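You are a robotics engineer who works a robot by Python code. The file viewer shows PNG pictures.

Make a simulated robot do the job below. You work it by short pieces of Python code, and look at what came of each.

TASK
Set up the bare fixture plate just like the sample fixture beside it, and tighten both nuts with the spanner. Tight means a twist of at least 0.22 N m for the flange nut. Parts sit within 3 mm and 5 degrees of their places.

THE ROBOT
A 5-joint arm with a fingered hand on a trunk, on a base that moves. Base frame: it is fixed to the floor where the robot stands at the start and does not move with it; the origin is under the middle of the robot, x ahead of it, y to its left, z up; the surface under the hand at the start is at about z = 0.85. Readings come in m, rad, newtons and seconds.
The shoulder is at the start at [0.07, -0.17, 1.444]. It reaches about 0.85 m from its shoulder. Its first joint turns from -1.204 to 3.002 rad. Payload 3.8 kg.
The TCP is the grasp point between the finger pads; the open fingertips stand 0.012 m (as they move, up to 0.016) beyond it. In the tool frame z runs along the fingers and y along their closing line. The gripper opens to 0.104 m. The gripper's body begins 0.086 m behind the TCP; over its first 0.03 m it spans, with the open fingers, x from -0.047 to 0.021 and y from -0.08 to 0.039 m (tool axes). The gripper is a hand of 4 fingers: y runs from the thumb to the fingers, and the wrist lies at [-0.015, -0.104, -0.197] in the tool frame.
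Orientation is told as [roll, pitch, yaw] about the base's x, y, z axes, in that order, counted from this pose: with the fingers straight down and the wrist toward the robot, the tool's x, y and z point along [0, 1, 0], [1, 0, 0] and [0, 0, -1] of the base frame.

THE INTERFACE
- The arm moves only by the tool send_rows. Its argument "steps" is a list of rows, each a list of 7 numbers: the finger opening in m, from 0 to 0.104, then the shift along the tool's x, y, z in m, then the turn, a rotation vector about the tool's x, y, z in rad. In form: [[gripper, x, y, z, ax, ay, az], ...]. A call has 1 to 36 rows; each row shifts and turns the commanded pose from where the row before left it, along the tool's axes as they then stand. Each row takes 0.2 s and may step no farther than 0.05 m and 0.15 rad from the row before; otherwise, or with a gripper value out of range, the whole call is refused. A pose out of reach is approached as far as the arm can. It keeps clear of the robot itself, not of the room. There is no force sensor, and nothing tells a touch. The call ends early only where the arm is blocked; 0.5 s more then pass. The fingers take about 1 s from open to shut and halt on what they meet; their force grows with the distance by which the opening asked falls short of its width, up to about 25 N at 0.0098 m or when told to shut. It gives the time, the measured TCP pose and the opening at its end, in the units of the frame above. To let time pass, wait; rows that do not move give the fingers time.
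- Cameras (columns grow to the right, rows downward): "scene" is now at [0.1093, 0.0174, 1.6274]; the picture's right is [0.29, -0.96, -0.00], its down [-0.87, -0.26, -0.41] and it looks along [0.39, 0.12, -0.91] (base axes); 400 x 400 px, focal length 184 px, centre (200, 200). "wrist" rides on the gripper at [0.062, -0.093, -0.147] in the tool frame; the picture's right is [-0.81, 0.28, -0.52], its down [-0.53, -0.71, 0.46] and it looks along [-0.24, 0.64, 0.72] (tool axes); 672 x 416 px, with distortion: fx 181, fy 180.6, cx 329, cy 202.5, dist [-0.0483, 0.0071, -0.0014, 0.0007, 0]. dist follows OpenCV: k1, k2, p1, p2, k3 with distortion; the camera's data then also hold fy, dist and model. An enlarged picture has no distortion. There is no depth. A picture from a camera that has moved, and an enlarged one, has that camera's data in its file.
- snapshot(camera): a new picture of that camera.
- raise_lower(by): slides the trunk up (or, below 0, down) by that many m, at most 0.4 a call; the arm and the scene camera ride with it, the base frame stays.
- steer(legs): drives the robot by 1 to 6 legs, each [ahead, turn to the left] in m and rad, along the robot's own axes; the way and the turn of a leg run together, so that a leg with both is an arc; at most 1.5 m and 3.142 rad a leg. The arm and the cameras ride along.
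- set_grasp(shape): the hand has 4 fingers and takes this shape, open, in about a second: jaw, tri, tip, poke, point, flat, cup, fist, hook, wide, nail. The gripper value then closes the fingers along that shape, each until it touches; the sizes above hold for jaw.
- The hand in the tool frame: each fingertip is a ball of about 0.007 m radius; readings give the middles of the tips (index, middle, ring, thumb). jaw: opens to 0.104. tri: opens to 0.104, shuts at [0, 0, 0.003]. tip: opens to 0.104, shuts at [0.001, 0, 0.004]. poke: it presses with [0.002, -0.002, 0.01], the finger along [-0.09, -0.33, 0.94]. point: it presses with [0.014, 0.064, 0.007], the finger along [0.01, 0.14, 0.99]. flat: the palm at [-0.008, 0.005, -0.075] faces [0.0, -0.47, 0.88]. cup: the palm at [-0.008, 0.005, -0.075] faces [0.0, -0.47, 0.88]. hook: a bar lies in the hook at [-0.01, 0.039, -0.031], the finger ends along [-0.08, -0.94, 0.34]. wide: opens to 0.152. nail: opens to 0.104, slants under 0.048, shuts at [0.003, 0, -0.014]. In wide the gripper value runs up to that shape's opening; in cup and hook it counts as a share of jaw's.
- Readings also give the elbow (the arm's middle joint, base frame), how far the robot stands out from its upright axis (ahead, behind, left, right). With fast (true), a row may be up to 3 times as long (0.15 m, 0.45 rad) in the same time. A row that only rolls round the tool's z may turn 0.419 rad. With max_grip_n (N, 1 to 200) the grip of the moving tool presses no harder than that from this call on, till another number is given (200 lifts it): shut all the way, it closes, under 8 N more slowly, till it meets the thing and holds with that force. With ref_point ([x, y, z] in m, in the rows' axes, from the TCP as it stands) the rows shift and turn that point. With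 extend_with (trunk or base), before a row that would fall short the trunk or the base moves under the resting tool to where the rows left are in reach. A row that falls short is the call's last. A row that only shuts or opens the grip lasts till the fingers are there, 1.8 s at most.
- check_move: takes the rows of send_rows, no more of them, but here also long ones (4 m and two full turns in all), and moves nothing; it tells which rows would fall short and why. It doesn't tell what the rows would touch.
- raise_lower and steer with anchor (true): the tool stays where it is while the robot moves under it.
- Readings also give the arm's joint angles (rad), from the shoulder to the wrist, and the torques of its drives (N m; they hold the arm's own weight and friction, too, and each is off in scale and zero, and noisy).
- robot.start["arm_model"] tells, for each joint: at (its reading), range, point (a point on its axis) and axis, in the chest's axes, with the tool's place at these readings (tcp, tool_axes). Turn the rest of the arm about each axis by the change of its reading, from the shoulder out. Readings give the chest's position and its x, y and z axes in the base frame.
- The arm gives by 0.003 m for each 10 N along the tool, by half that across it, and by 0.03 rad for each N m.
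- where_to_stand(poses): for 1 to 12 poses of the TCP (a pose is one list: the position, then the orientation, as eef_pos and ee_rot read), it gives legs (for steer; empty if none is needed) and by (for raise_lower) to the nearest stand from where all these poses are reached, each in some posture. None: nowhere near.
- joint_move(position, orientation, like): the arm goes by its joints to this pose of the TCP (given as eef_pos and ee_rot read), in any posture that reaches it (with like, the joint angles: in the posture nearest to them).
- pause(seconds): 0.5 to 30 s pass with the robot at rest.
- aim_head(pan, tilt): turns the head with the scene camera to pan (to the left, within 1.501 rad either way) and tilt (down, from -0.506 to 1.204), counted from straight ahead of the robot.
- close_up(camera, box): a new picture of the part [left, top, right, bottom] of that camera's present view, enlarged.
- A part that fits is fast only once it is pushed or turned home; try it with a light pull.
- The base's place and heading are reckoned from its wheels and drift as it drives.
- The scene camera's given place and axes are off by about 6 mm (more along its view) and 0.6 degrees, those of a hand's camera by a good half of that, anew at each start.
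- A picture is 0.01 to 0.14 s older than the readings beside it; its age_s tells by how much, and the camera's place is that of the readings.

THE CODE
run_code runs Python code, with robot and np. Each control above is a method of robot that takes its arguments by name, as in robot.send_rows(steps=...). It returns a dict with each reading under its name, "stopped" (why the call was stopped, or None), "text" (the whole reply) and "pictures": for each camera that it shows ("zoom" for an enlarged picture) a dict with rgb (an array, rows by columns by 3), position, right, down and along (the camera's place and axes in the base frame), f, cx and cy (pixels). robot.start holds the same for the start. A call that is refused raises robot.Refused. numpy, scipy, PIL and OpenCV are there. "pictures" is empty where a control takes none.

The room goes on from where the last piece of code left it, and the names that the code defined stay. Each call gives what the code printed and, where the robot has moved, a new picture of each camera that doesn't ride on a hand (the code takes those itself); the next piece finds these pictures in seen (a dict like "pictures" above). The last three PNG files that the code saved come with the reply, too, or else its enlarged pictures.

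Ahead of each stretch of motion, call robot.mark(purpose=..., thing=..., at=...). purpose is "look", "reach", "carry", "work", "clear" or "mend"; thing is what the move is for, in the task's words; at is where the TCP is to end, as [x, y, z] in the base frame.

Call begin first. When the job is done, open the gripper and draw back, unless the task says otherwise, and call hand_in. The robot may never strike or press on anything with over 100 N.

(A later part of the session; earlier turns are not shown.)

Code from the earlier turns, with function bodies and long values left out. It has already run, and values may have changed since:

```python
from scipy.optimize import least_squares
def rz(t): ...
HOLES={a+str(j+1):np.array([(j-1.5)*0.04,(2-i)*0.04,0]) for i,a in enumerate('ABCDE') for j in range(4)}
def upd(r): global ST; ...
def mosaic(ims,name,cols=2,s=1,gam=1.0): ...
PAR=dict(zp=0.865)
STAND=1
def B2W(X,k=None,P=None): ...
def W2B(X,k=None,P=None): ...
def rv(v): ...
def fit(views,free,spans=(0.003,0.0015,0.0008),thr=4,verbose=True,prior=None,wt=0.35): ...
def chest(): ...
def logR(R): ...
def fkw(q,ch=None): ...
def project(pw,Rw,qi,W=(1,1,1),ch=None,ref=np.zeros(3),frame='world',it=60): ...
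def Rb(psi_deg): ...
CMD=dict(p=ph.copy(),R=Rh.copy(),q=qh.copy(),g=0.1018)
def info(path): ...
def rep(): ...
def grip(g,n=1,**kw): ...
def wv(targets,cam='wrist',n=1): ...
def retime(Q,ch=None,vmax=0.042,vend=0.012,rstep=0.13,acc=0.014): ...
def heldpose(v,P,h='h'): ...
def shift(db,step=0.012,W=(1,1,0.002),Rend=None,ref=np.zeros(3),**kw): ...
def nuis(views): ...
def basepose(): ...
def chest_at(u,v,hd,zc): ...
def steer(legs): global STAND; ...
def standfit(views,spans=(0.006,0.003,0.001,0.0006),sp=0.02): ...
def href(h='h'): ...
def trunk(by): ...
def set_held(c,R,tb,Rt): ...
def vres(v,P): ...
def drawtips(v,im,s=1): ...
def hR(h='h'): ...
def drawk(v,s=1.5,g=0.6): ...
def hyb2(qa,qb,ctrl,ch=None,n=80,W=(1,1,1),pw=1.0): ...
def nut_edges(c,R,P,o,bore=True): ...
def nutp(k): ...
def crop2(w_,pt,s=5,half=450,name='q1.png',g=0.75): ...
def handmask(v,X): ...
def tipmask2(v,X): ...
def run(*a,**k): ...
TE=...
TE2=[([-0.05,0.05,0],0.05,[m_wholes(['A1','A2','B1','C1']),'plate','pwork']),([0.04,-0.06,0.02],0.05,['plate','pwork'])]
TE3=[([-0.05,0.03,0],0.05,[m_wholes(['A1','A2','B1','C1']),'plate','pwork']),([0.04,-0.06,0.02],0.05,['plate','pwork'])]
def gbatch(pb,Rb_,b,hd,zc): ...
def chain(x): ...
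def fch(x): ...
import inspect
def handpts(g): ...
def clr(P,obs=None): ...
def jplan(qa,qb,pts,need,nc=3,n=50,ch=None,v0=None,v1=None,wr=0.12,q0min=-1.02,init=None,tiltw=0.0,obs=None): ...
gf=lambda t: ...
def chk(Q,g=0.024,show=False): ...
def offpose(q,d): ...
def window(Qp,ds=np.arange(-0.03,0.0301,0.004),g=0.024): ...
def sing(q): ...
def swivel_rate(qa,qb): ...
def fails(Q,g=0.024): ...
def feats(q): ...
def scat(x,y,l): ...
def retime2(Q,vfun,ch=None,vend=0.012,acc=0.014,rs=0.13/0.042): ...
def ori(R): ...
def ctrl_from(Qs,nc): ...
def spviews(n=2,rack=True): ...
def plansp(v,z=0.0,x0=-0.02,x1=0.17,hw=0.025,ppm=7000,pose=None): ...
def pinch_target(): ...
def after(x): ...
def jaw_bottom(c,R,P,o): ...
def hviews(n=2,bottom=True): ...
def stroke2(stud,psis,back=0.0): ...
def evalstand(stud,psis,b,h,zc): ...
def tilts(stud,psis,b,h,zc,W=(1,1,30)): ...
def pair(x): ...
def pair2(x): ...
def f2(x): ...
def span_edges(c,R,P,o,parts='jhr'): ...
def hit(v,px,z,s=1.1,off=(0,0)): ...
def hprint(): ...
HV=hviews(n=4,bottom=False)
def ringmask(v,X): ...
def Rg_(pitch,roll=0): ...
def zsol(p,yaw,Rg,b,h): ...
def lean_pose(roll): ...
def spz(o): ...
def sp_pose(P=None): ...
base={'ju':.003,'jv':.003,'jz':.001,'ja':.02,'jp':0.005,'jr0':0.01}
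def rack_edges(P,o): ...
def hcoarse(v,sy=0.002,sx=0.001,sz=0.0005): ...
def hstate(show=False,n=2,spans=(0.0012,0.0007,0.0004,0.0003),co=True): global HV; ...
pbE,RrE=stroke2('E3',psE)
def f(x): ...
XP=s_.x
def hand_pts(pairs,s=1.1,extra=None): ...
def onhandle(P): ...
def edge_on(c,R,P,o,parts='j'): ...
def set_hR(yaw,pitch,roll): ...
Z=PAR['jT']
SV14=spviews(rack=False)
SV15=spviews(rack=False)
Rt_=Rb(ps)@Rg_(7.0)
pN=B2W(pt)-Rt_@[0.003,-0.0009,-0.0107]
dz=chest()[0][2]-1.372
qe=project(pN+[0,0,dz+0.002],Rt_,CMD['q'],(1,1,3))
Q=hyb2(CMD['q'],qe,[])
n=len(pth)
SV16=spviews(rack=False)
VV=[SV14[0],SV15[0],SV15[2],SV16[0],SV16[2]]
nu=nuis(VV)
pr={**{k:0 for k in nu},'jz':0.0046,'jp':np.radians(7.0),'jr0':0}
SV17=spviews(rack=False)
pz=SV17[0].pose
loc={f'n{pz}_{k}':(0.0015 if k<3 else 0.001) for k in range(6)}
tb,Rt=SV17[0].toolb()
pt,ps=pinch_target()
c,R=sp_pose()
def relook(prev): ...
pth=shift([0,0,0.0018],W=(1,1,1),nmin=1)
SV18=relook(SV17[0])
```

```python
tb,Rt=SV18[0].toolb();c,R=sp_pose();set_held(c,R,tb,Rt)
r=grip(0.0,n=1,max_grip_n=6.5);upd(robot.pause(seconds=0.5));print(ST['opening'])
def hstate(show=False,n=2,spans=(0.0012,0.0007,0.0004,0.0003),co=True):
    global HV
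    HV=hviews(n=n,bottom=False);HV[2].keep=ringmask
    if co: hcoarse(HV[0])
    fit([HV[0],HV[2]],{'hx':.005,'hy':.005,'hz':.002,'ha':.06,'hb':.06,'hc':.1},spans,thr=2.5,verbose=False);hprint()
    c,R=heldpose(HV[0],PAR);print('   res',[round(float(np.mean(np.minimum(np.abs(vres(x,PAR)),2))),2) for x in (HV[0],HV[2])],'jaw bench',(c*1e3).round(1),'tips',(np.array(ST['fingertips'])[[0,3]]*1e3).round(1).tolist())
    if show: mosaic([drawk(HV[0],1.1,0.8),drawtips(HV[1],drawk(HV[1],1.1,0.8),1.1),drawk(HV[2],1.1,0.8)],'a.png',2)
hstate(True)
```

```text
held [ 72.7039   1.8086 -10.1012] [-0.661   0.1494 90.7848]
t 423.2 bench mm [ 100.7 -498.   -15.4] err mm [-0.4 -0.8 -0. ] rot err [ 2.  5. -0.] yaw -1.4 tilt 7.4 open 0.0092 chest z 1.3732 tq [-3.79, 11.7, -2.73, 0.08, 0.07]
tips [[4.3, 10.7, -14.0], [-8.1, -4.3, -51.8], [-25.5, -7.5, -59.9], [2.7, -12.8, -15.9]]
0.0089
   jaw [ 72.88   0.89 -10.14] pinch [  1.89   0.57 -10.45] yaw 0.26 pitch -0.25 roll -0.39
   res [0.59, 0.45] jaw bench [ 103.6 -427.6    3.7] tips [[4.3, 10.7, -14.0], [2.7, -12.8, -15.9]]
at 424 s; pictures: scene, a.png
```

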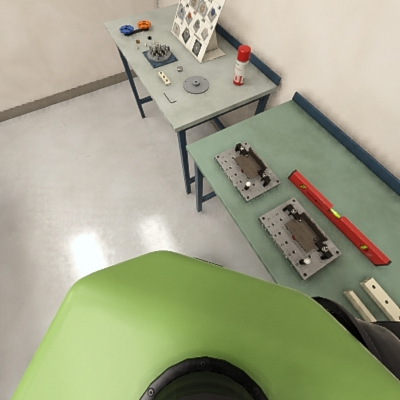

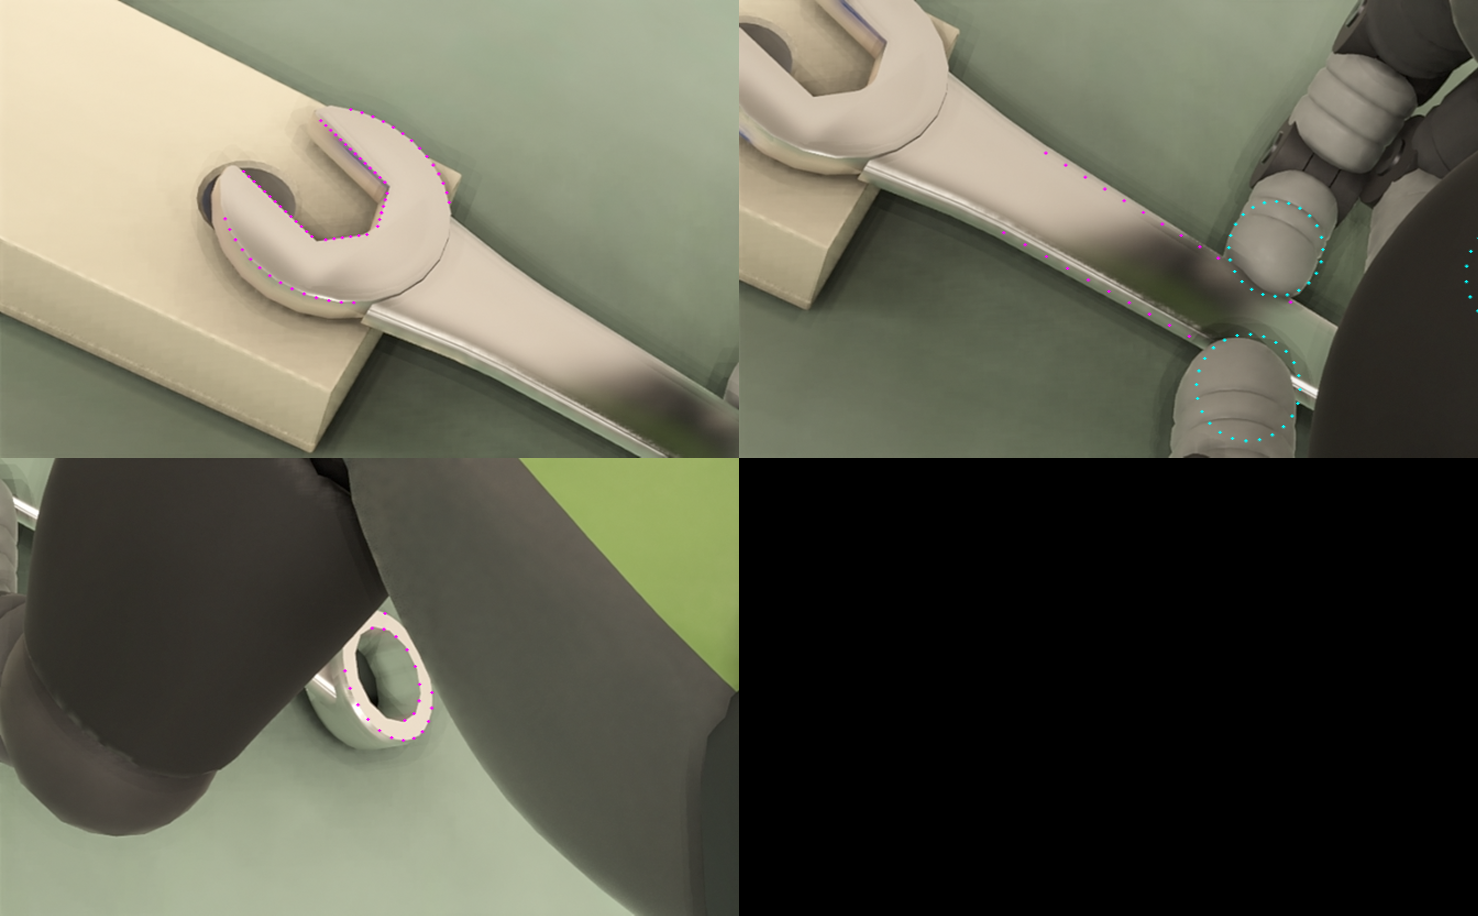

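```python
robot.mark(purpose='carry',thing='spanner to the second flange nut',at=B2W(pbE[0]).tolist())
r=trunk(0.010);hstate(True)
```

```text
t 424.6 bench mm [ 101.6 -496.7   -5. ] err mm [0.1 1.5 1.1] rot err [ 1. -3. -0.] yaw -1.3 tilt 7.2 open 0.0088 chest z 1.3834 tq [-4.61, 12.33, -2.95, 0.14, 0.11]
   jaw [72.85 -0.75 -9.28] pinch [  1.87   0.34 -10.24] yaw -0.88 pitch -0.77 roll -2.50
   res [0.69, 0.41] jaw bench [ 101.7 -426.1   13.1] tips [[4.3, 10.7, -14.0], [2.3, -12.8, -14.7]]
at 425 s; pictures: scene, a.png
```

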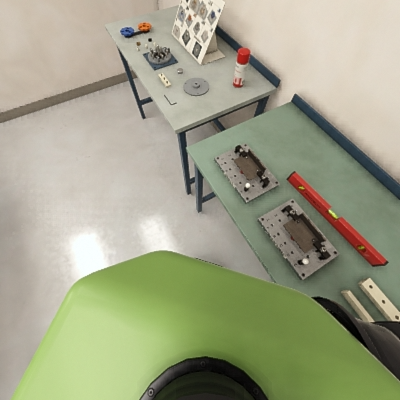

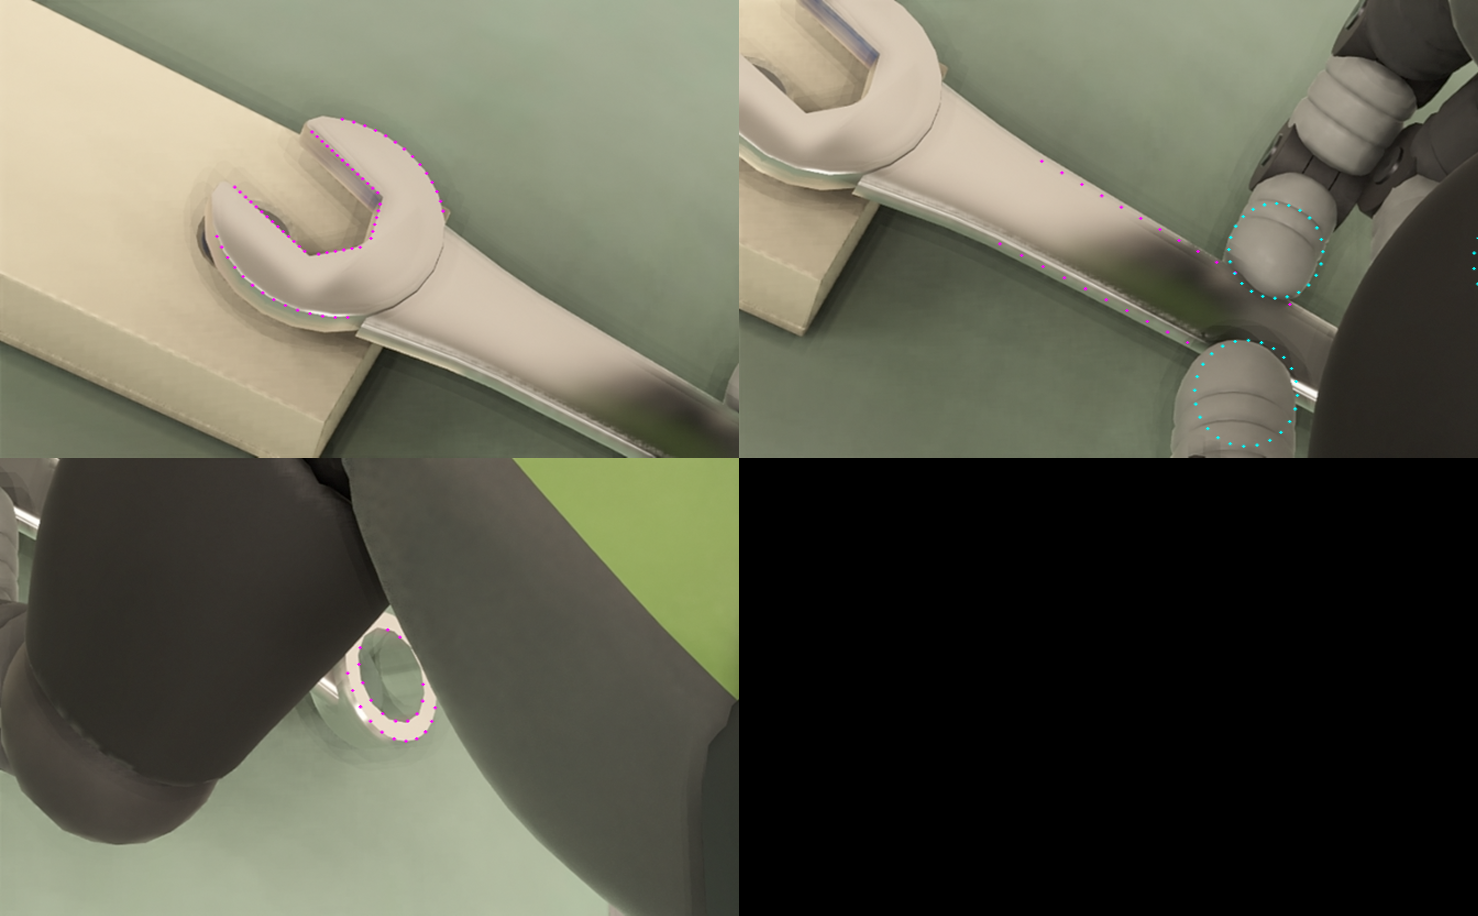

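```python
ZJ=0.0456
def Rsp(phi,pitch=0.0): return rz(np.radians(phi))@rv([0,-np.radians(pitch),0])   # pitch>0: ring end up
def stroke3(stud,phis,pitch=0.0,back=0.0):
    Rs=[Rsp(p_,pitch) for p_ in phis];Rr=np.array([R@hR().T for R in Rs])
    return np.array([HOLES[stud]+[0,0,ZJ]+back*(R@rz(PAR['jA']))[:,0] for R in Rs])-Rr@href(),Rr
jA=np.degrees(PAR['jA']);phE=2.8-90-jA;phA=23-150-jA;print(phE,phA,np.degrees([PAR['kEa'],PAR['kAa']]))
dph=np.array([0,-10,-21,-33,-46]);pbE,RrE=stroke3('E3',phE+dph);pbA,RrA=stroke3('A3',phA+dph,2.5);b0,h0=basepose()
s_=least_squares(f,XP,bounds=([-0.5,-2,-0.5,-2,1.3],[0.5,2,0.5,2,1.478]));XP=s_.x;print(XP)
def tilts3(stud,phis,pitch,b,h,zc,W=(1,1,30)):
    pb,Rr=stroke3(stud,phis,pitch);q,g,ok=gbatch(pb,Rr,b,h,zc);ch=chest_at(b[0],b[1],h,zc);out=[];Rs=rz(PAR[f'sa{STAND}'])
    for R_,qi in zip(Rr,q):
        qq=project(B2W(HOLES[stud]+[0,0,ZJ]),Rs@R_,qi,W,ch,href());R=Rs.T@fkw(qq,ch)[1]@hR();out.append('%.0f: roll %.1f pitch %.1f'%(np.degrees(np.arctan2(R[1,0],R[0,0])),np.degrees(R[2,1]),np.degrees(R[2,0])))
    print(np.round(b,3),round(h,1),round(zc,3),' | '.join(out),q[0].round(2),q[-1].round(2))
bE,hE,bA,hA=pair(XP);tilts3('E3',phE+dph,0,bE,hE,XP[4]);tilts3('A3',phA+dph,2.5,bA,hA,XP[4])
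r=trunk(XP[4]-chest()[0][2]);hstate()
```

```text
-72.35788734623196 -112.15788734623195 [ 2.7706 22.3769]
[-0.086   0.3609 -0.0695  0.2197  1.478 ]
[-0.524 -0.121] 64.7 1.478 -72: roll 0.1 pitch -0.0 | -82: roll -0.2 pitch 0.0 | -93: roll -0.1 pitch 0.0 | -105: roll 0.2 pitch -0.1 | -118: roll 0.7 pitch -0.3 [-0.79  0.94  1.59 -0.56  1.61] [-0.63  0.71  1.78 -1.3   2.03]
[-0.546 -0.186] 77.3 1.478 -112: roll 0.2 pitch 2.5 | -122: roll -0.3 pitch 2.5 | -133: roll -0.3 pitch 2.6 | -145: roll 0.4 pitch 2.3 | -158: roll 2.0 pitch 1.4 [-0.17  0.59  1.51 -1.49  1.8 ] [ 0.16  0.45  1.21 -1.87  2.34]
t 426.2 bench mm [  99.5 -496.9   88.2] err mm [-2.   1.3 -0.4] rot err [ 1. -3. -0.] yaw -1.3 tilt 7.2 open 0.0088 chest z 1.4788 tq [-4.59, 12.46, -2.94, 0.14, 0.13]
   jaw [72.83 -0.6  -8.9 ] pinch [  1.84   0.43 -10.04] yaw -0.83 pitch -0.93 roll -3.06
   res [0.65, 0.55] jaw bench [ 100.8 -427.   106.1] tips [[4.3, 10.7, -14.0], [2.3, -12.8, -14.7]]
at 426 s; pictures: scene, 2829_zoom.png, 2830_zoom.png, 2831_zoom.png
```

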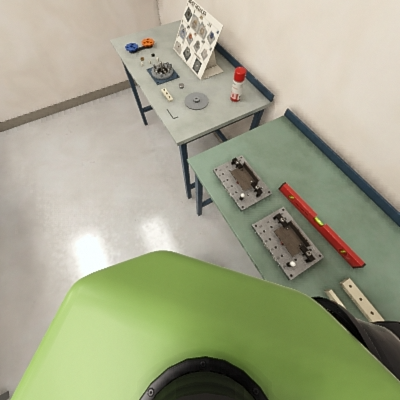

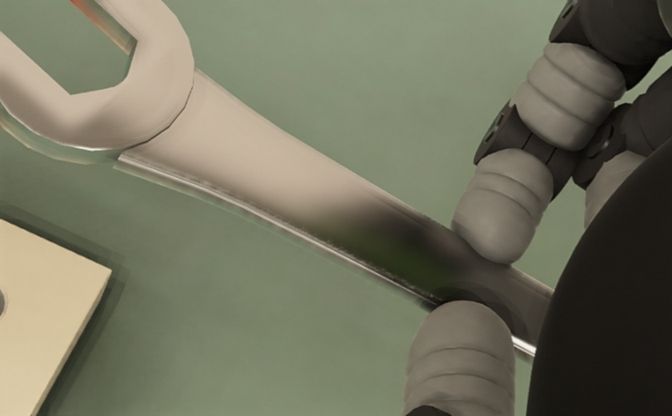

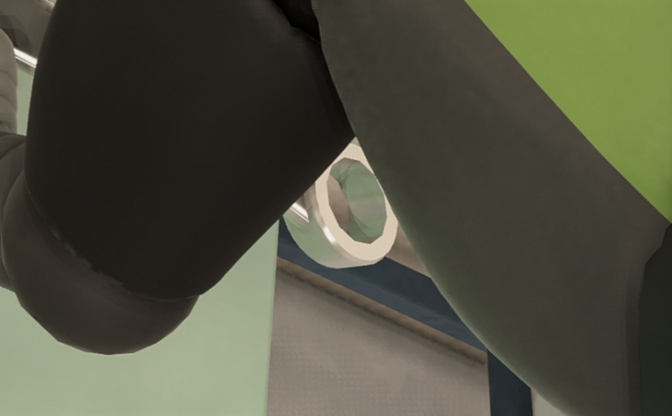

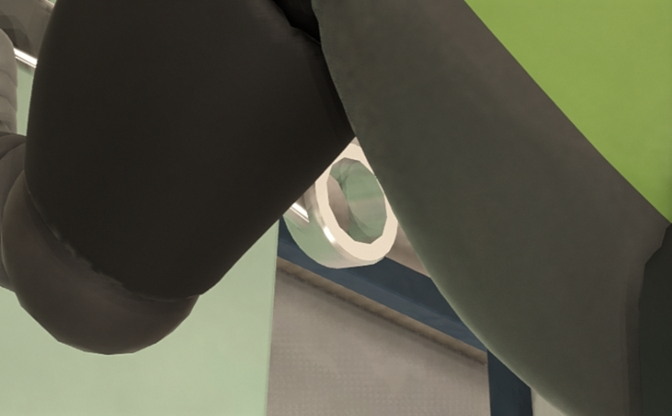

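```python
r=steer([[float(XP[0]),float(XP[1])]])
s_=wv([([0,0.34,0.015],0.13,['sholes'])],'scene');standfit(s_);print(basepose());rep()
hstate(True);b0,h0=basepose();tilts3('E3',phE+dph,0,b0[:2],h0,chest()[0][2])
print(TE,TE2,TE3);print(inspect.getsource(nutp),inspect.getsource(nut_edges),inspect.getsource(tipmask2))
```

```text
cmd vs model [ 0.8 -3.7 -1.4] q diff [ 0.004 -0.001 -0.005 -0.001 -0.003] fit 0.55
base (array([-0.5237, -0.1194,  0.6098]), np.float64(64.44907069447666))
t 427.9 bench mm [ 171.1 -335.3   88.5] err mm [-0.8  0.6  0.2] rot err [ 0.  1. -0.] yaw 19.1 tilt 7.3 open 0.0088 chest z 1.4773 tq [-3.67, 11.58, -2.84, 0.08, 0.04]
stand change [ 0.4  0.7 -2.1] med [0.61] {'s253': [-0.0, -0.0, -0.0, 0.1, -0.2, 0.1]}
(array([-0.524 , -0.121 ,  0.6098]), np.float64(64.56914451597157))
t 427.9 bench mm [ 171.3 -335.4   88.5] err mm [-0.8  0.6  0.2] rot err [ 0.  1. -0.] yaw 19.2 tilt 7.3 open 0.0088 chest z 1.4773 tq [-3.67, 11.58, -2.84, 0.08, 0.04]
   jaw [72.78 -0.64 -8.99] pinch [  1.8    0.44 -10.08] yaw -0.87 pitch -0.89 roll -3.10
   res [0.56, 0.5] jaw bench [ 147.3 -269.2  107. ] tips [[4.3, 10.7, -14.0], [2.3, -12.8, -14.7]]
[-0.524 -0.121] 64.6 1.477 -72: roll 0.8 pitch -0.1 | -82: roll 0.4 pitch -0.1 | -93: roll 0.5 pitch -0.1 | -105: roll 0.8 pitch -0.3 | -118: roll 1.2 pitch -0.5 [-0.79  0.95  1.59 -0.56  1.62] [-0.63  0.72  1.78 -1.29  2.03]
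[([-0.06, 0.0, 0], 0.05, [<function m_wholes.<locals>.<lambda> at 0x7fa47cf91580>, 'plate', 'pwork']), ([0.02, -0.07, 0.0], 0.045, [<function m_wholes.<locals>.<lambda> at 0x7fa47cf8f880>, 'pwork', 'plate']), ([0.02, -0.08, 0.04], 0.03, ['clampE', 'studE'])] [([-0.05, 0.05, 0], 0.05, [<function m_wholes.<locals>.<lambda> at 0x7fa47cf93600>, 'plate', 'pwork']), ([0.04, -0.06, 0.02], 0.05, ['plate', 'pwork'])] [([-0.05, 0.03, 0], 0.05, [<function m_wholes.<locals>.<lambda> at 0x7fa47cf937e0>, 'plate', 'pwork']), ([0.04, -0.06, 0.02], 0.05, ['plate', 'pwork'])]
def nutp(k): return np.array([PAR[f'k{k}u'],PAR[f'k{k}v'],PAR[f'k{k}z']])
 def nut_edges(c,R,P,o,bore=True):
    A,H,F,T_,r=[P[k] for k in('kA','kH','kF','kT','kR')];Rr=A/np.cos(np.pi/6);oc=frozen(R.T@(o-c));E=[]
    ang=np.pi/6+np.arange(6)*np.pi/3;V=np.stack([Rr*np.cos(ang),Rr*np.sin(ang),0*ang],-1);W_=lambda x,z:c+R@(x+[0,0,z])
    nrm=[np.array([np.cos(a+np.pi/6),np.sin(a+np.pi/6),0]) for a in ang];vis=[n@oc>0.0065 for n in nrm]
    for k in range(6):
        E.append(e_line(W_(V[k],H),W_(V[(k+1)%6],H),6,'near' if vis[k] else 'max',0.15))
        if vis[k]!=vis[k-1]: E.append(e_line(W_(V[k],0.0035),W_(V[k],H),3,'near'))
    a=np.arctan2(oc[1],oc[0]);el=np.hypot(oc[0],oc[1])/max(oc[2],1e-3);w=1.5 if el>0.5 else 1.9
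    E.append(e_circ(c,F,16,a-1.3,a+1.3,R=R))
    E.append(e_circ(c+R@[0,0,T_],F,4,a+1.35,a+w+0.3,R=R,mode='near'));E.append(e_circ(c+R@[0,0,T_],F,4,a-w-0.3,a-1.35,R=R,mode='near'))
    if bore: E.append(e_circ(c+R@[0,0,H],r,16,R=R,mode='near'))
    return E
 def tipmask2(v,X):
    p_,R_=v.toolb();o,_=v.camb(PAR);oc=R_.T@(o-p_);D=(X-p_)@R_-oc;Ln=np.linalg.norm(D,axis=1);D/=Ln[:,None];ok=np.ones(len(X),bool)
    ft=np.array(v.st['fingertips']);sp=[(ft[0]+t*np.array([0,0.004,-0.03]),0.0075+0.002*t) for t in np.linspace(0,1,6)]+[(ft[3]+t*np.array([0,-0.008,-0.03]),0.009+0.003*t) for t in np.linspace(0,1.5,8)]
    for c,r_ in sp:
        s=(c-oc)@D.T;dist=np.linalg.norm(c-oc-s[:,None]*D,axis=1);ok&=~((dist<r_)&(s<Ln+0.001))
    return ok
at 428 s; pictures: scene, a.png
```

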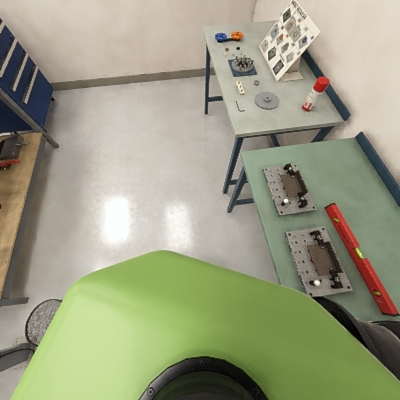

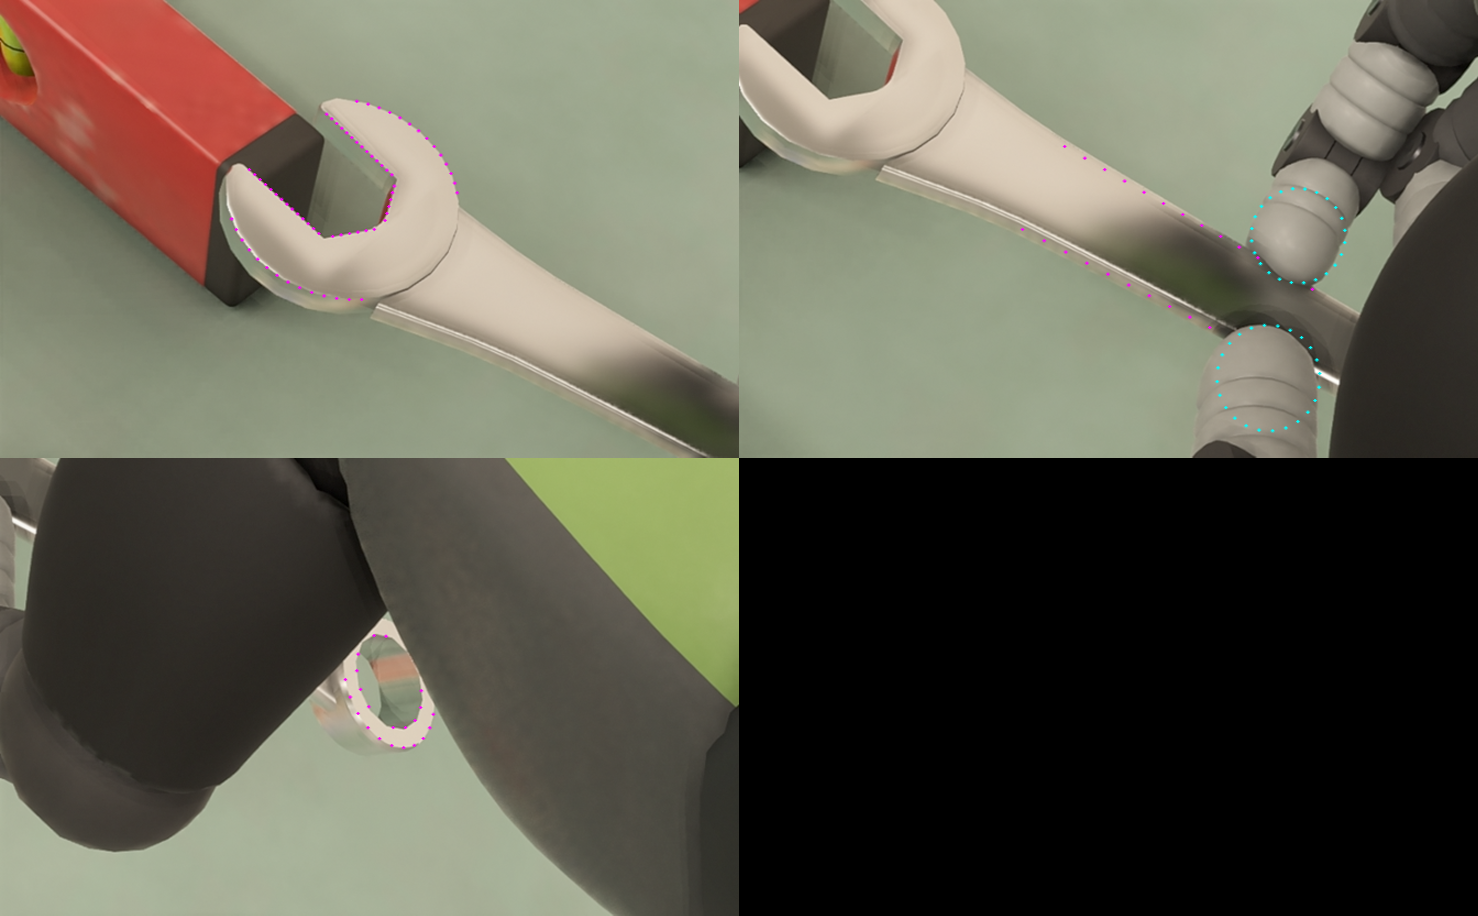

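```python
def sp_pts():
    return href()+np.array([[-0.013,0.011,-0.003],[-0.013,-0.006,-0.003],[0.001,0.0147,-0.003],[0.001,-0.0147,-0.003],[0.04,0,-0.003],[0.11,0,-0.003],[0.151,0.01,-0.0047],[0.151,-0.01,-0.0047],[0.161,0,-0.0047]])@hR().T
NAILP=np.array([[0.003,0.008,-0.004],[0.003,-0.008,-0.004],[0.003,0.036,-0.012],[0.003,-0.042,-0.012],[0.0,0.055,-0.035],[0,-0.058,-0.04],[-0.02,0.03,-0.024],[-0.03,0.02,-0.028]])
def jaw_target(stud,phi,pitch=0,back=0.0,dz=0.0):
    R=Rsp(phi,pitch);c=nutp(stud[0])*[1,1,0]+[0,0,ZJ+dz]+back*(R@rz(PAR['jA']))[:,0];return c,R
def q_for(c,R,qi,W=(1,1,10)):
    return project(B2W(c),rz(PAR[f'sa{STAND}'])@R@hR().T,qi,W,None,href())
def spinfo(pth,obs=None):
    for o in pth:
        c,R=spz(o);print('tcp',(W2B(o[0])*1e3).round(0),'jaw',(c*1e3).round(1),'phi %.1f pitch %.1f roll %.1f'%(np.degrees(np.arctan2(R[1,0],R[0,0])),np.degrees(R[2,0]),np.degrees(R[2,1])),'clr %.0f %.0f'%(clr(W2B(o[0]+sp_pts()@o[1].T),obs).min()*1e3,clr(W2B(o[0]+NAILP@o[1].T),obs).min()*1e3),o[2].round(2))
print(nutp('E'),nutp('A'))
c,R=jaw_target('E3',phE,0,0.028,0.002);qe=q_for(c,R,np.array([-0.8,0.96,1.5,-0.5,1.62]));pe=fkw(qe)[0];Rs=rz(PAR[f'sa{STAND}'])
Q=hyb2(CMD['q'],qe,[pe+Rs@[0.006,-0.04,0.022]])
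for vm in (0.036,0.032,0.028,0.024,0.02):
    pth=retime(Q,vmax=vm,vend=0.008,rstep=vm*3,acc=0.010);f_=fails([o[2] for o in pth],0);print(vm,len(pth),f_)
    if not f_[0]: break
spinfo(pth)
```

```text
[ 0.0201 -0.08    0.0401] [0.0198 0.0799 0.0401]
0.036 11 ([], '')
tcp [ 167. -331.   87.] jaw [ 143.1 -264.1  105.4] phi -69.8 pitch -6.5 roll 2.2 clr 76 111 [-0.83  1.08  0.74  0.43  1.78]
tcp [ 158. -322.   85.] jaw [ 134.4 -255.6  103.5] phi -69.6 pitch -6.9 roll 0.5 clr 73 102 [-0.87  1.1   0.81  0.39  1.81]
tcp [ 146. -310.   82.] jaw [ 122.2 -243.   100.3] phi -69.6 pitch -6.9 roll -1.8 clr 67 90 [-0.93  1.13  0.91  0.33  1.85]
tcp [ 129. -293.   77.] jaw [ 106.7 -225.9   94.8] phi -70.0 pitch -6.2 roll -4.3 clr 64 74 [-0.99  1.16  1.04  0.23  1.91]
tcp [ 110. -273.   71.] jaw [  88.2 -204.    86.3] phi -71.0 pitch -4.1 roll -6.2 clr 64 55 [-1.06  1.21  1.2   0.06  1.96]
tcp [  88. -248.   64.] jaw [  67.5 -178.9   76.1] phi -72.1 pitch -1.4 roll -6.0 clr 71 44 [-1.08  1.22  1.36 -0.14  1.98]
tcp [  70. -227.   58.] jaw [  49.6 -156.9   68.4] phi -72.4 pitch -0.6 roll -4.7 clr 44 49 [-1.04  1.18  1.46 -0.28  1.93]
tcp [  57. -208.   51.] jaw [  36.1 -138.7   61.9] phi -72.3 pitch -0.5 roll -3.4 clr 24 57 [-0.99  1.12  1.52 -0.36  1.86]
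tcp [  48. -194.   45.] jaw [  27.3 -124.2   56. ] phi -72.3 pitch -0.4 roll -2.3 clr 13 58 [-0.94  1.07  1.55 -0.42  1.79]
tcp [  44. -183.   41.] jaw [  22.9 -113.8   50.9] phi -72.3 pitch -0.1 roll -1.4 clr 8 58 [-0.9   1.03  1.57 -0.47  1.73]
tcp [  42. -178.   38.] jaw [  21.5 -107.9   47.6] phi -72.4 pitch 0.1 roll -0.9 clr 4 58 [-0.87  1.    1.57 -0.49  1.69]
at 428 s; pictures: scene
```

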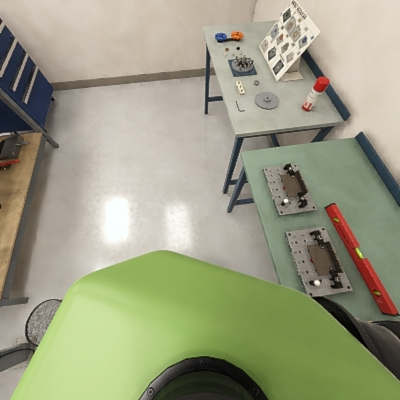

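```python
pts_=np.vstack([sp_pts(),NAILP]);Qi=[CMD['q']]+[o[2] for o in pth]
Q,s=jplan(CMD['q'],qe,lambda t:pts_,lambda t:0.003+0.025*min(1,(1-t)/0.3),nc=3,v1=np.array([-0.05,0.87,-0.48]),q0min=-0.97,init=ctrl_from(Qi,3),n=36,tiltw=0.03)
for vm in (0.036,0.032,0.028,0.024,0.02):
    pth=retime(Q,vmax=vm,vend=0.008,rstep=vm*3,acc=0.010);f_=fails([o[2] for o in pth],0);print(vm,len(pth),f_)
    if not f_[0]: break
spinfo(pth)
```

```text
0.036 11 ([], '')
tcp [ 168. -331.   86.] jaw [ 144.5 -263.7  103.8] phi -70.0 pitch -6.0 roll 2.3 clr 75 110 [-0.83  1.08  0.75  0.41  1.78]
tcp [ 161. -322.   82.] jaw [ 137.5 -254.2   99.3] phi -70.0 pitch -5.6 roll 1.0 clr 68 100 [-0.86  1.1   0.82  0.35  1.8 ]
tcp [ 151. -308.   76.] jaw [ 127.2 -240.6   92.8] phi -70.0 pitch -5.1 roll -0.4 clr 60 85 [-0.9   1.11  0.92  0.27  1.82]
tcp [ 137. -290.   69.] jaw [ 113.9 -222.3   84.8] phi -70.1 pitch -4.5 roll -1.5 clr 53 67 [-0.93  1.12  1.03  0.17  1.84]
tcp [ 120. -268.   61.] jaw [  97.3 -199.6   76.1] phi -70.4 pitch -3.8 roll -2.3 clr 51 46 [-0.95  1.13  1.15  0.05  1.85]
tcp [  98. -243.   54.] jaw [  76.5 -174.6   68.1] phi -71.1 pitch -3.2 roll -2.8 clr 60 33 [-0.97  1.13  1.28 -0.09  1.86]
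tcp [  78. -223.   50.] jaw [  56.5 -154.1   62.8] phi -71.8 pitch -2.5 roll -3.0 clr 41 39 [-0.97  1.12  1.4  -0.22  1.85]
tcp [  60. -207.   47.] jaw [  40.  -137.8   59.1] phi -72.4 pitch -1.9 roll -2.9 clr 23 51 [-0.96  1.1   1.48 -0.32  1.83]
tcp [  48. -194.   44.] jaw [  28.2 -124.4   55.6] phi -72.6 pitch -1.1 roll -2.3 clr 13 56 [-0.94  1.06  1.54 -0.41  1.79]
tcp [  43. -183.   41.] jaw [  22.5 -113.8   51.3] phi -72.6 pitch -0.4 roll -1.5 clr 8 58 [-0.9   1.03  1.57 -0.46  1.74]
tcp [  42. -178.   38.] jaw [  21.5 -107.9   47.6] phi -72.4 pitch 0.1 roll -0.9 clr 4 58 [-0.87  1.    1.57 -0.49  1.69]
at 428 s; pictures: scene
```

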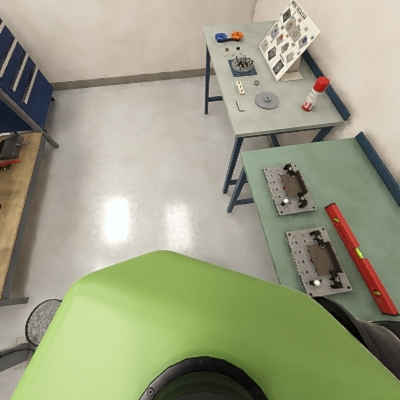

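```python
r=run(pth,g=0.0);hstate()
TW=[([-0.05,-0.03,0],0.05,[TE3[0][2][0],'plate','pwork']),([0.03,-0.05,0.02],0.045,['plate','pwork'])]
vs=wv(TW+[(nutp('E')+[0,-0.012,0.004],0.018,['nutE','clampE'])],n=2)
for v in vs: v.keep=handmask
mosaic([drawk(v,1.1,0.7) for v in vs]+[drawk(HV[0],1.1,0.7)],'a.png',2)
```

```text
t 431.1 bench mm [  42.3 -177.8   37.7] err mm [-0.1 -0.2 -0. ] rot err [-0.  1.  1.] yaw 16.8 tilt 4.1 open 0.0074 chest z 1.4775 tq [-2.81, 9.26, 0.61, 0.05, 0.12]
   jaw [72.19 -2.81 -9.5 ] pinch [  1.2   -1.97 -10.78] yaw -0.68 pitch -1.04 roll -3.06
   res [0.76, 0.61] jaw bench [  19.4 -109.9   48.6] tips [[3.6, 9.8, -14.2], [2.1, -12.2, -14.4]]
at 431 s; pictures: scene, a.png
```

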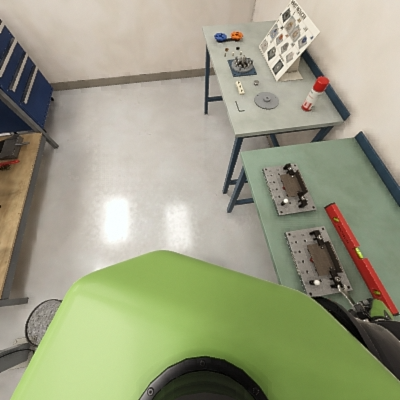

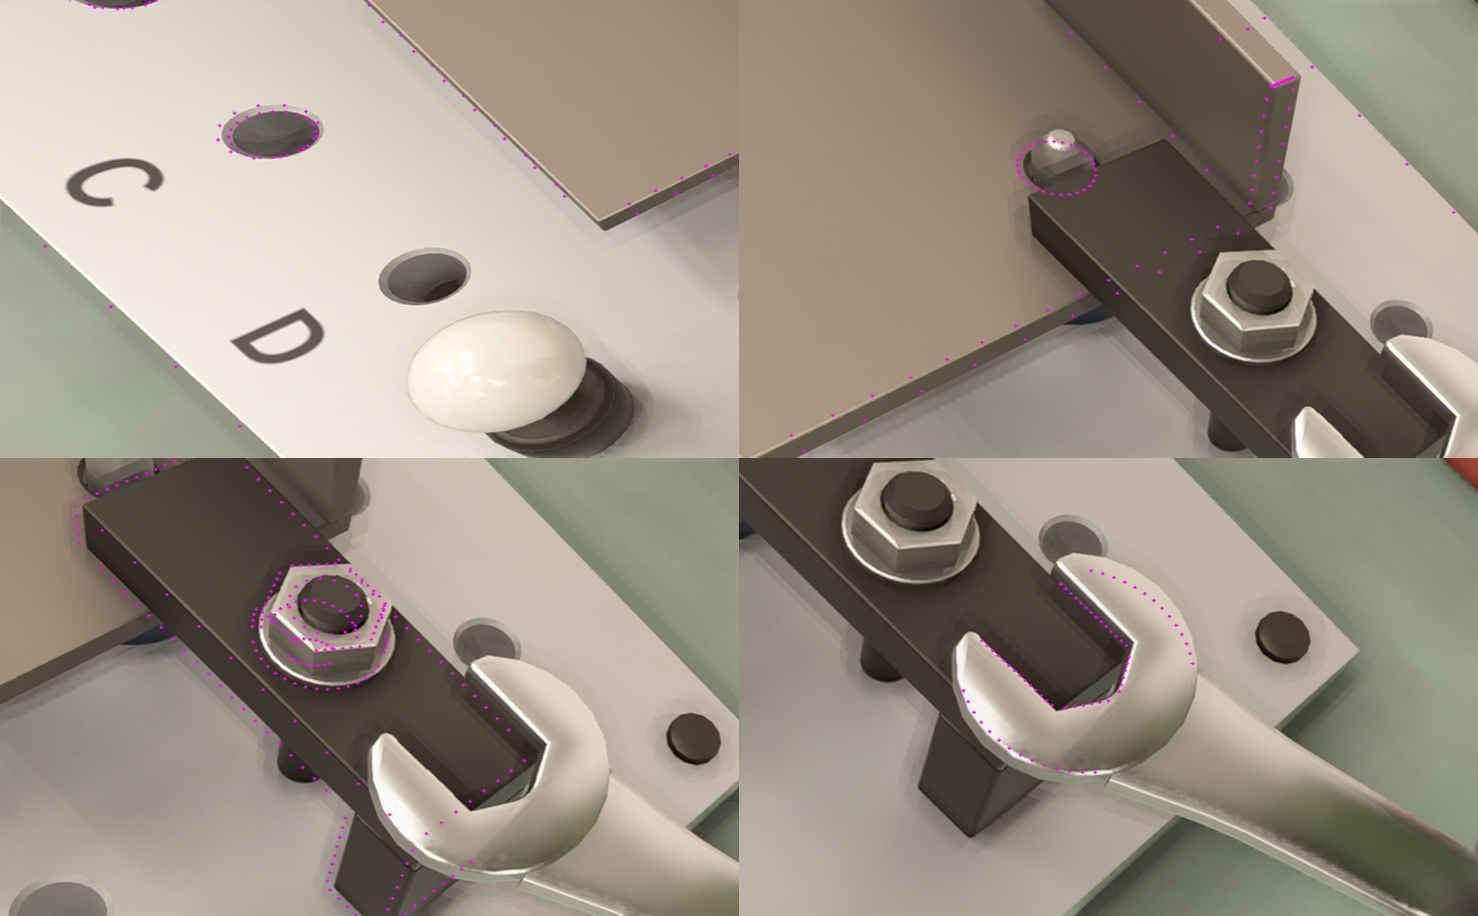

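```python
set_hR(-0.87,-0.89,-3.1);PAR.update(hx=0.07278,hy=-0.00064,hz=-0.009)
hstate(co=False,n=3,spans=(0.0008,0.0005,0.0003,0.0002))
def locE(k,TW,n=2,prev=None):
    vs=wv(TW+[(nutp(k)+[0,0,0.003],0.016,['nut'+k])],n=n)
    for v in vs: v.keep=lambda v,X:handmask(v,X)&spanmask(v,X)
    pz=vs[0].pose;loc={f'n{pz}_{j}':(0.003 if j<3 else 0.003) for j in range(6)}
    if prev is not None:
        for j in range(6): PAR[f'n{pz}_{j}']=PAR[f'n{prev}_{j}']
    fit(vs[:-1],loc,(0.002,0.001,0.0005),prior={j:0 for j in loc},thr=2.5,verbose=False)
    return vs,loc
def spanmask(v,X):
    """points hidden by the held spanner"""
    c,R=heldpose(v,PAR);o,_=v.camb(PAR);oc=R.T@(o-c);Xc=(X-c)@R;ok=np.ones(len(X),bool);Rj=rz(PAR['jA'])
    for z in (PAR['jT'],0,-PAR['jT']):
        t=(z-oc[2])/(Xc[:,2]-oc[2]);H=oc+t[:,None]*(Xc-oc);Hj=H@Rj
        head=(np.hypot(H[:,0]-PAR['jC'],H[:,1])<PAR['jR']+0.0007)&~((np.abs(Hj[:,1])<PAR['jW']-0.0005)&(Hj[:,0]<PAR['jD']-0.0005-np.abs(Hj[:,1])*0.577))
        ok&=~((head|((H[:,0]>0.012)&(H[:,0]<0.163)&(np.abs(H[:,1])<0.0105)))&(t<1.0))
    return ok
vs,loc=locE('E',TW)
fit(vs,{**loc,'kEa':.05},(0.0005,0.0003,0.0002),prior={j:0 for j in loc},thr=2.5)
def jaw_now(vs,k):
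    c,R=heldpose(vs[0],PAR);n_=nutp(k);a=np.arctan2(R[1,0],R[0,0])+PAR['jA'];d=rz(a).T@(c-n_);na=(np.degrees(PAR[f'k{k}a']-a-np.pi/2)+30)%60-30
    print('jaw from nut: back %.2f side %.2f z %.2f | phi %.2f nut %.2f nut-jaw %.2f pitch %.1f roll %.1f | vision-reading'%(d[0]*1e3,d[1]*1e3,c[2]*1e3,np.degrees(a-PAR['jA']),np.degrees(PAR[f'k{k}a']),na,np.degrees(R[2,0]),np.degrees(R[2,1])),((vs[0].toolb()[0]-W2B(ST['eef_pos']))*1e3).round(1));return c,R
c,R=jaw_now(vs,'E')
mosaic([drawk(v,1.1,0.7) for v in vs[1:]]+[drawk(HV[0],1.1,0.7),drawk(HV[2],1.1,0.7)],'a.png',2)
```

```text
jaw [72.87 -0.29 -9.33] pinch [  1.88   1.03 -10.2 ] yaw -1.07 pitch -0.70 roll -4.06
   res [1.02, 0.95] jaw bench [  21.6 -108.5   48.2] tips [[3.6, 9.8, -14.2], [2.1, -12.2, -14.4]]
views [(65, 1.0), (64, 0.65), (66, 0.38)]
kEa=52.84(14.33)
jaw from nut: back 27.86 side -0.54 z 48.10 | phi -72.33 nut 3.03 nut-jaw 0.20 pitch 0.0 roll 0.0 | vision-reading [-1.   0.1  0.3]
at 431 s; pictures: a.png
```

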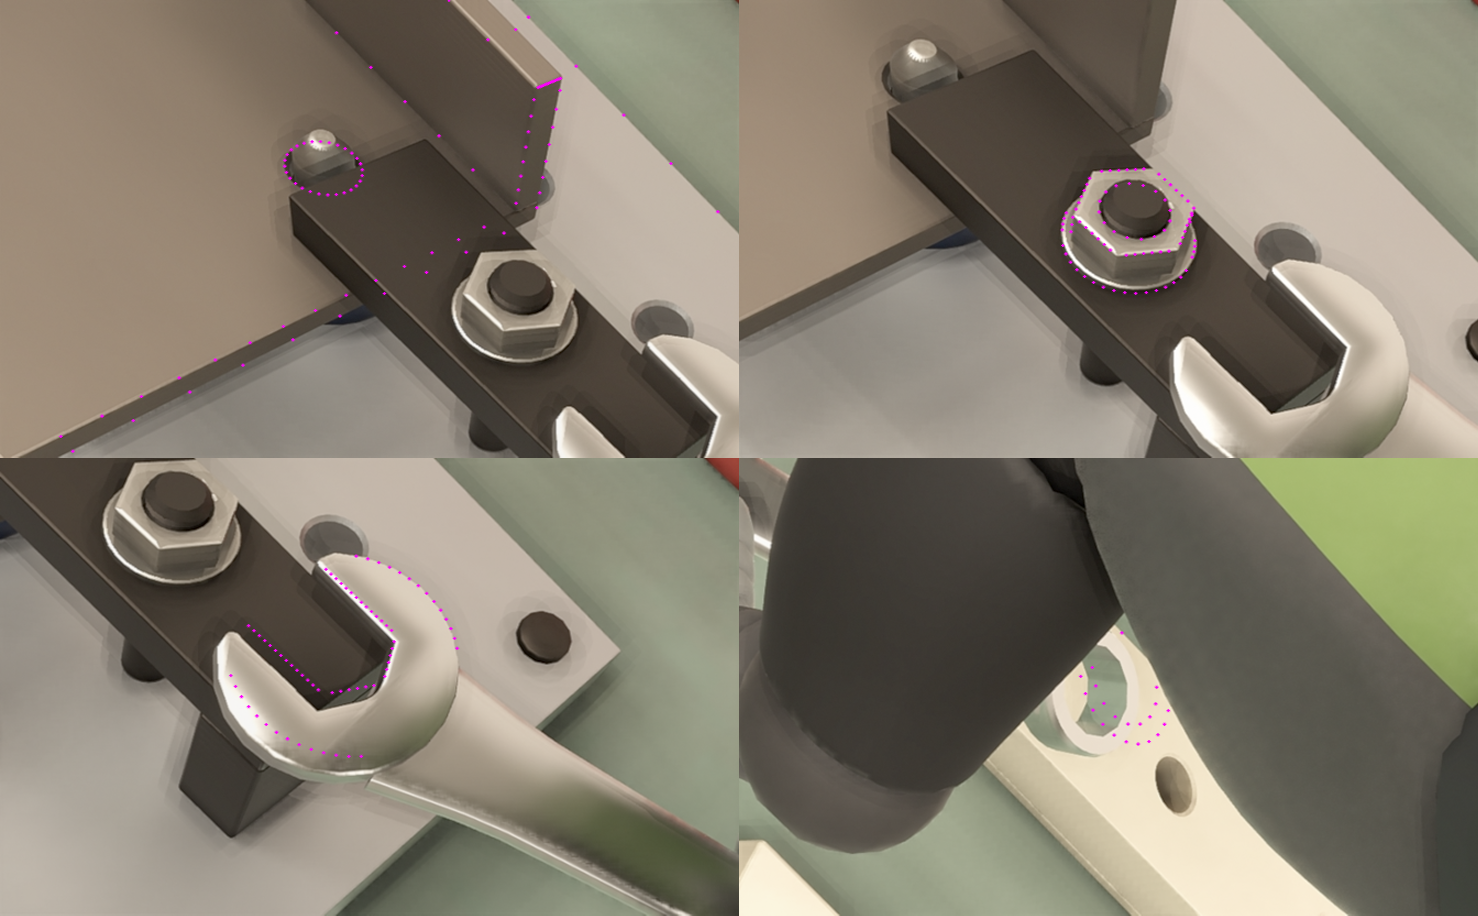

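```python
Rj=rz(PAR['jA']);W_=PAR['jW'];x1=PAR['jD']-W_*np.tan(np.pi/6);Z=PAR['jT']
def ex(P):
    c,R=heldpose(HV[0],P);t_,R_=HV[0].toolb(P);m=(R_.T@(c+R@[0.071,-0.001,0]-t_))*1e3;return [(m[1]+1.2)*4]
set_hR(-1,-1,-15)
hand_pts([(HV[0],(396,182),Rj@[x1,W_,Z]),(HV[0],(318,253),Rj@[x1,-W_,Z]),(HV[0],(383,230),Rj@[PAR['jD'],0,Z]),(HV[0],(318,105),Rj@[-0.0128,W_,Z]),(HV[0],(238,176),Rj@[-0.0128,-W_,Z]),(HV[2],(358,232),[PAR['jL'],0,PAR['jt']])],1.1,ex);hprint()
def hrefit():
    fit([HV[0],HV[2]],{'hx':.005,'hy':.005,'hz':.003,'ha':.15,'hb':.15,'hc':.1},(0.0007,0.0004,0.0003,0.0002),thr=2.0,verbose=False);hprint();print([round(float(np.mean(np.minimum(np.abs(vres(x,PAR)),2))),2) for x in (HV[0],HV[2])])
hrefit();c,R=jaw_now(vs,'E')
mosaic([crop2(HV[0],heldpose(HV[0],PAR)[0],2.4,360,None,0.75),crop2(HV[2],heldpose(HV[2],PAR)[0]+R@[0.151,0,0],2.4,360,None,1.3),drawtips(HV[1],drawk(HV[1],1.07,0.8),1.07)],'a.png',2)
```

```text
[  2.2   7.2   5.6  -0.6  -0.4   9.8  -5.9  -1.6  -4.8 -12.2   2.    3.3  10.7]
   jaw [71.89  2.69 -2.66] pinch [ 0.89  2.45 -3.72] yaw 0.20 pitch -0.85 roll -13.91
   jaw [72.1   0.46 -6.52] pinch [ 1.12  1.74 -5.4 ] yaw -1.04 pitch 0.91 roll -14.69
[0.81, 0.78]
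jaw from nut: back 28.44 side 0.24 z 45.24 | phi -72.47 nut 3.03 nut-jaw 0.34 pitch -1.6 roll 10.6 | vision-reading [-1.   0.1  0.3]
at 431 s; pictures: a.png
```

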